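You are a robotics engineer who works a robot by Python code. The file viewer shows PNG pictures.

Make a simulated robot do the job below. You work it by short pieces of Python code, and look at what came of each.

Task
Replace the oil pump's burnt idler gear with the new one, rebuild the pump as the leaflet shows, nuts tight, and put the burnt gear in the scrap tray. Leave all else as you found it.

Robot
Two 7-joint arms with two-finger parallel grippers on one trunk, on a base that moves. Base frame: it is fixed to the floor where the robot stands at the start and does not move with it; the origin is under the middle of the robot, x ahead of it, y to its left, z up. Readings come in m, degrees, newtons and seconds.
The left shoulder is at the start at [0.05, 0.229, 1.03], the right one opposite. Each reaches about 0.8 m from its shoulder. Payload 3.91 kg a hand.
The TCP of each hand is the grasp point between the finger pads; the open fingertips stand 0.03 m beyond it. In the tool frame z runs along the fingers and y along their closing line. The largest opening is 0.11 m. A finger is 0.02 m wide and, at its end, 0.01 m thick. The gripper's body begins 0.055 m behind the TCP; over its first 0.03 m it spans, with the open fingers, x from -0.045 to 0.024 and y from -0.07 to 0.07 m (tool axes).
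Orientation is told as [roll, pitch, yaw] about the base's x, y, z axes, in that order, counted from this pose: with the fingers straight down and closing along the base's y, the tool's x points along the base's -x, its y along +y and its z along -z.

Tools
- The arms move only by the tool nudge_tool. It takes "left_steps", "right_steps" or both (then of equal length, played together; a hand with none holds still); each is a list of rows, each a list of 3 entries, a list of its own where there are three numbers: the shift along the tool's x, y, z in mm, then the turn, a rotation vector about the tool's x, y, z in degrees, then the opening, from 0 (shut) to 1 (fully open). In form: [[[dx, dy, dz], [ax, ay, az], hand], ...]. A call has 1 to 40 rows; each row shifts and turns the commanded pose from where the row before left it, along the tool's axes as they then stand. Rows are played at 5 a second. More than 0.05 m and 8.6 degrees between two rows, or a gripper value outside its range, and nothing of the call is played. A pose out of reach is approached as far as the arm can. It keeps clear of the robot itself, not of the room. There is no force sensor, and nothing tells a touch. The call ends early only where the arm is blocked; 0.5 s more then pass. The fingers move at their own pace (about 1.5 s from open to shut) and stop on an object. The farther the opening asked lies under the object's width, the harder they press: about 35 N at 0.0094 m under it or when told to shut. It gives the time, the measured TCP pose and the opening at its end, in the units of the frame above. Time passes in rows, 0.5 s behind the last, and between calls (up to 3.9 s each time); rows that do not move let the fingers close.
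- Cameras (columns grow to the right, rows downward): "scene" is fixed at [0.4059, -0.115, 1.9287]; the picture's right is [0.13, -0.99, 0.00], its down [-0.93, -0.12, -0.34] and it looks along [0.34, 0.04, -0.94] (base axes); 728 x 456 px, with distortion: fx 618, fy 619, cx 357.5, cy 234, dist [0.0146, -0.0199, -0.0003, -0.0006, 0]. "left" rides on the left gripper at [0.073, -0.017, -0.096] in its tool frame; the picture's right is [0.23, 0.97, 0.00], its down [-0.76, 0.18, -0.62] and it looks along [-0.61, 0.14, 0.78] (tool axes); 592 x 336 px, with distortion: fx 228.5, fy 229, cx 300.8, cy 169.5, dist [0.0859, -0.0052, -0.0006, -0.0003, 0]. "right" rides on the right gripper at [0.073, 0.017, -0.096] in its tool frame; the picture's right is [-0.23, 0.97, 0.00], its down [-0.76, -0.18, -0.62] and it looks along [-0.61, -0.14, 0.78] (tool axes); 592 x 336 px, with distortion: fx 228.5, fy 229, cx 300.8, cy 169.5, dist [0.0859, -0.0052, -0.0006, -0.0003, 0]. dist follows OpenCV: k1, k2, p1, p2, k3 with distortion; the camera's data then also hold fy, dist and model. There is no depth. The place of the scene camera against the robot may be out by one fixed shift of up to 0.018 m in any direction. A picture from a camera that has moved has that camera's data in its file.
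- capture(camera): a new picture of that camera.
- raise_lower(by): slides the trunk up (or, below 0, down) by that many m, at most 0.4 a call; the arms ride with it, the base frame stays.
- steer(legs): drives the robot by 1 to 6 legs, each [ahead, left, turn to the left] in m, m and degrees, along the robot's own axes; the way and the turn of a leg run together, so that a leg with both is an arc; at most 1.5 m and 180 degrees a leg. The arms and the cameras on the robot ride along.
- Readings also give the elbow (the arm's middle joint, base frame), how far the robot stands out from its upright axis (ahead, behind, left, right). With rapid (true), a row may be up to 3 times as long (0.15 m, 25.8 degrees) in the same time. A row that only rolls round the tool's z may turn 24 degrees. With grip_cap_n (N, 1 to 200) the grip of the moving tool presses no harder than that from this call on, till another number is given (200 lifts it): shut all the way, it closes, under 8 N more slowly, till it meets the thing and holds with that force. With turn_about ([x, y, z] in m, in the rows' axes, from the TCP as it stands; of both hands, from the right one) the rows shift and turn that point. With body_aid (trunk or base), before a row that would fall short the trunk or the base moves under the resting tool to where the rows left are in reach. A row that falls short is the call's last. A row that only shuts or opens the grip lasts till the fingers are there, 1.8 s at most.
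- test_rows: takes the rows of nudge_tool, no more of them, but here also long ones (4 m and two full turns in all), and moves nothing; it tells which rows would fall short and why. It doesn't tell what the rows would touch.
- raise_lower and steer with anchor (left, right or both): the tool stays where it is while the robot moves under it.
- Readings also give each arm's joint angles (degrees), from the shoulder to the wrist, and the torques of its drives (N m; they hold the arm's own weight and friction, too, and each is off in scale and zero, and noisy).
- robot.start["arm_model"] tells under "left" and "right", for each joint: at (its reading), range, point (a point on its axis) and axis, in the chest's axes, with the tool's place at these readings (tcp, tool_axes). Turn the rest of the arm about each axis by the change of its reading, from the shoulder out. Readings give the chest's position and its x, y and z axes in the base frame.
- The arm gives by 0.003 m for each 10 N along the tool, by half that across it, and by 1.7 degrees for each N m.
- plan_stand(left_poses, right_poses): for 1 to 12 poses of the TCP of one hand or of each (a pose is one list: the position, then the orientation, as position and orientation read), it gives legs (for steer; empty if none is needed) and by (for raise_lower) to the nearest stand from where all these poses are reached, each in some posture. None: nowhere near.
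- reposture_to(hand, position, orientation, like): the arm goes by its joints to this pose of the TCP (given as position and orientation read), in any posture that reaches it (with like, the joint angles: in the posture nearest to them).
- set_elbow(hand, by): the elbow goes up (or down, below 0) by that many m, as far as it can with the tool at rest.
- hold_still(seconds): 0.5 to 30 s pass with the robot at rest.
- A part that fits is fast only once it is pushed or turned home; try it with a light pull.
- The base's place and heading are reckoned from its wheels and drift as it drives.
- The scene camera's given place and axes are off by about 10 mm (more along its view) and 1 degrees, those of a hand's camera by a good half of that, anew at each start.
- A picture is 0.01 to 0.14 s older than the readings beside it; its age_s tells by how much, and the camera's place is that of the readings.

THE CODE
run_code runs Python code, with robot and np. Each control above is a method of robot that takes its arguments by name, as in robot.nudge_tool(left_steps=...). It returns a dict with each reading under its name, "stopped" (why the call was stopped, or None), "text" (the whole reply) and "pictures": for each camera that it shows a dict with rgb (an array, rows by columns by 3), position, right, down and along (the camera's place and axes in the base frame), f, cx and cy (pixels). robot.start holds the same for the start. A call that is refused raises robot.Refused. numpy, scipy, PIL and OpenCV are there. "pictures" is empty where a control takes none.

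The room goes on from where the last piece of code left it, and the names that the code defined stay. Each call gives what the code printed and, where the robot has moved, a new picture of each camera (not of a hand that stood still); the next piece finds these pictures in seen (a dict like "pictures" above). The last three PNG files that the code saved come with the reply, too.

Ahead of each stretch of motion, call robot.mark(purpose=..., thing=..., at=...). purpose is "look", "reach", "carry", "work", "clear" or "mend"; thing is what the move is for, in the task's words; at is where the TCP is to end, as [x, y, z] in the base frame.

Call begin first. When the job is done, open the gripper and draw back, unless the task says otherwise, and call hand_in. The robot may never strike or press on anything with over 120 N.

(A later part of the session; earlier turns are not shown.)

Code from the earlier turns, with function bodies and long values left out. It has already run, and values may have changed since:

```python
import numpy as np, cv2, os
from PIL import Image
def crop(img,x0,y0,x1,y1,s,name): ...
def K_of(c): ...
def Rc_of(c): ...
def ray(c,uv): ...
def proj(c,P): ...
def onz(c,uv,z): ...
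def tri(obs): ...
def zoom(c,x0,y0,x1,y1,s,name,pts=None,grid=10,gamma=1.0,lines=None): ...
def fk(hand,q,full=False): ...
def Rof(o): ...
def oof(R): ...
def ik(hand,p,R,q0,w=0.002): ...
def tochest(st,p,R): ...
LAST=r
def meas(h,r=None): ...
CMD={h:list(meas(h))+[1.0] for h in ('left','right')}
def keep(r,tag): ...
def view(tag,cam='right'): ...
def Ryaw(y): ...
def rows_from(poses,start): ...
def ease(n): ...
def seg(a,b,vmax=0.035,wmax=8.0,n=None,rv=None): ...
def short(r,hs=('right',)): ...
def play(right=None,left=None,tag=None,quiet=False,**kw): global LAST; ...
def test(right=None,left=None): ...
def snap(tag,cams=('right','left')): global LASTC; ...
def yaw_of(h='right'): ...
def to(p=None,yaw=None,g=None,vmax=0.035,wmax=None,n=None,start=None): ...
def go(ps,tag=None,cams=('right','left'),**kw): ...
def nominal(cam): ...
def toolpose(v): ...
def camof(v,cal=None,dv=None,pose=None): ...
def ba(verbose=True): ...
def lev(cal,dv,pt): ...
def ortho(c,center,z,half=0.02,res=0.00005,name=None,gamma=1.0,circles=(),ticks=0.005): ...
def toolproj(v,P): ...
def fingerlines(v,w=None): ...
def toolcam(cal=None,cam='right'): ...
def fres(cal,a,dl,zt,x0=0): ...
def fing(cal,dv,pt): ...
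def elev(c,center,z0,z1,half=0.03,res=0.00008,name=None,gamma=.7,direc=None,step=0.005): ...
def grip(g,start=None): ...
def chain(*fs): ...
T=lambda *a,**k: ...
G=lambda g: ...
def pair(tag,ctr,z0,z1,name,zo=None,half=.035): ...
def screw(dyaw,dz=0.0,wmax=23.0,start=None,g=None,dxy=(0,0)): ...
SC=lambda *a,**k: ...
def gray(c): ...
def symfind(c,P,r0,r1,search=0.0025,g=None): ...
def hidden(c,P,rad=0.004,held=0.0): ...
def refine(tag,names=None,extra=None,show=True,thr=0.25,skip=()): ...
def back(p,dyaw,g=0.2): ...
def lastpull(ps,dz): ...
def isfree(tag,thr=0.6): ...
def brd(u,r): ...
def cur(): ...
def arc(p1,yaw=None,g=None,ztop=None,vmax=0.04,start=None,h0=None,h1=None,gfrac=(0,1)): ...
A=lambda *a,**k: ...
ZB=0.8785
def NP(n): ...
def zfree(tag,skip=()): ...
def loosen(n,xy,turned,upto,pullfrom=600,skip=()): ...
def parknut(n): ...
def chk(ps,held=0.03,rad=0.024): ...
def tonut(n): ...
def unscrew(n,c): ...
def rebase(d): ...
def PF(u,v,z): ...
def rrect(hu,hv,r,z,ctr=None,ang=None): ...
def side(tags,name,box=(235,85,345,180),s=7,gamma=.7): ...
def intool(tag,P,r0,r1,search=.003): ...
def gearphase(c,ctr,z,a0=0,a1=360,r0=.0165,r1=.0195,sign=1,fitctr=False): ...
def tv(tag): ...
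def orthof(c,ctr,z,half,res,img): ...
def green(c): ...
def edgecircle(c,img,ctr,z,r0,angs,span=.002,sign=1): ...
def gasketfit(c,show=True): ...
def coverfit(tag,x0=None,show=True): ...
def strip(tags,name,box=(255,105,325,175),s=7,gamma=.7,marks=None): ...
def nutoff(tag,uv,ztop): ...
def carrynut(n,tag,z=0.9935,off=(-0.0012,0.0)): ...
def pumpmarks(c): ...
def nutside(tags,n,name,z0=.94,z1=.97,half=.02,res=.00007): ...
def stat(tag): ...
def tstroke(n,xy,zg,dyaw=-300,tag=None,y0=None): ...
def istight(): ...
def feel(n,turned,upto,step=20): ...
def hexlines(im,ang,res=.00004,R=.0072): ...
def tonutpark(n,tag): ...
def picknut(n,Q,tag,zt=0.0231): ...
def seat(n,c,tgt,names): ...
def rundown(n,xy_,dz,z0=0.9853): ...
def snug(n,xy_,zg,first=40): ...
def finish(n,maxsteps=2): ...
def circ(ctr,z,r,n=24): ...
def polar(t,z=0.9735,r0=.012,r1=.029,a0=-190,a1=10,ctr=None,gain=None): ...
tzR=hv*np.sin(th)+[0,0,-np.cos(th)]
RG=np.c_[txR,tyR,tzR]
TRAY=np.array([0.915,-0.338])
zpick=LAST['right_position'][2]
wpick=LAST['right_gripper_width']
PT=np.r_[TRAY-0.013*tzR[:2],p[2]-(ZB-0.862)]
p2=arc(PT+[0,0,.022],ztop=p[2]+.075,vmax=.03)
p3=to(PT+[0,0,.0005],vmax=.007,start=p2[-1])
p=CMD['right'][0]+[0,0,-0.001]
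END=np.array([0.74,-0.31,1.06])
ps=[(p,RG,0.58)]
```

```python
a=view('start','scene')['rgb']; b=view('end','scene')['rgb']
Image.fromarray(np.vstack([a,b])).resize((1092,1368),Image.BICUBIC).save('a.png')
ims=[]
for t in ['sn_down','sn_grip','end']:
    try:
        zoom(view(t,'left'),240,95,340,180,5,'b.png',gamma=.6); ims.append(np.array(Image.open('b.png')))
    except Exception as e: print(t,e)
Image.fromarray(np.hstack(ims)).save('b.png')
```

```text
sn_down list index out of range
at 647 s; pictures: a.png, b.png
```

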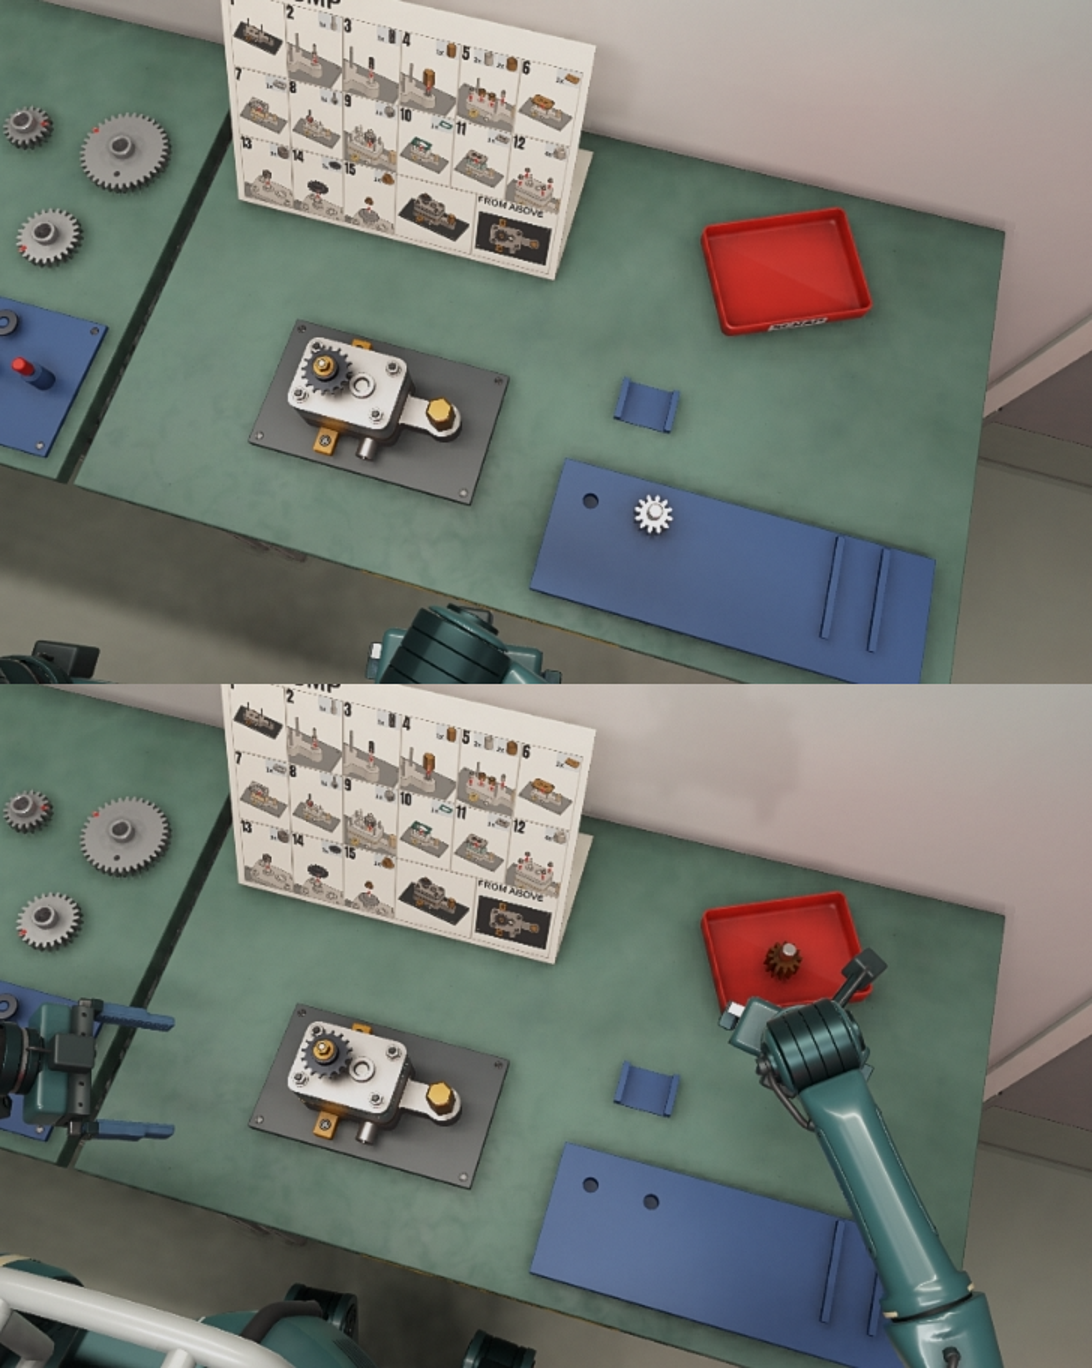

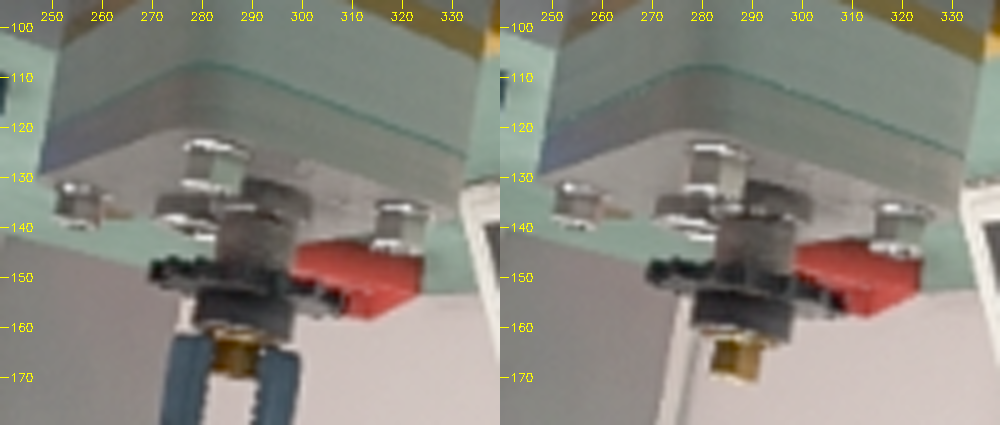

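Request:
hand_in()

```text
Handed in.
```

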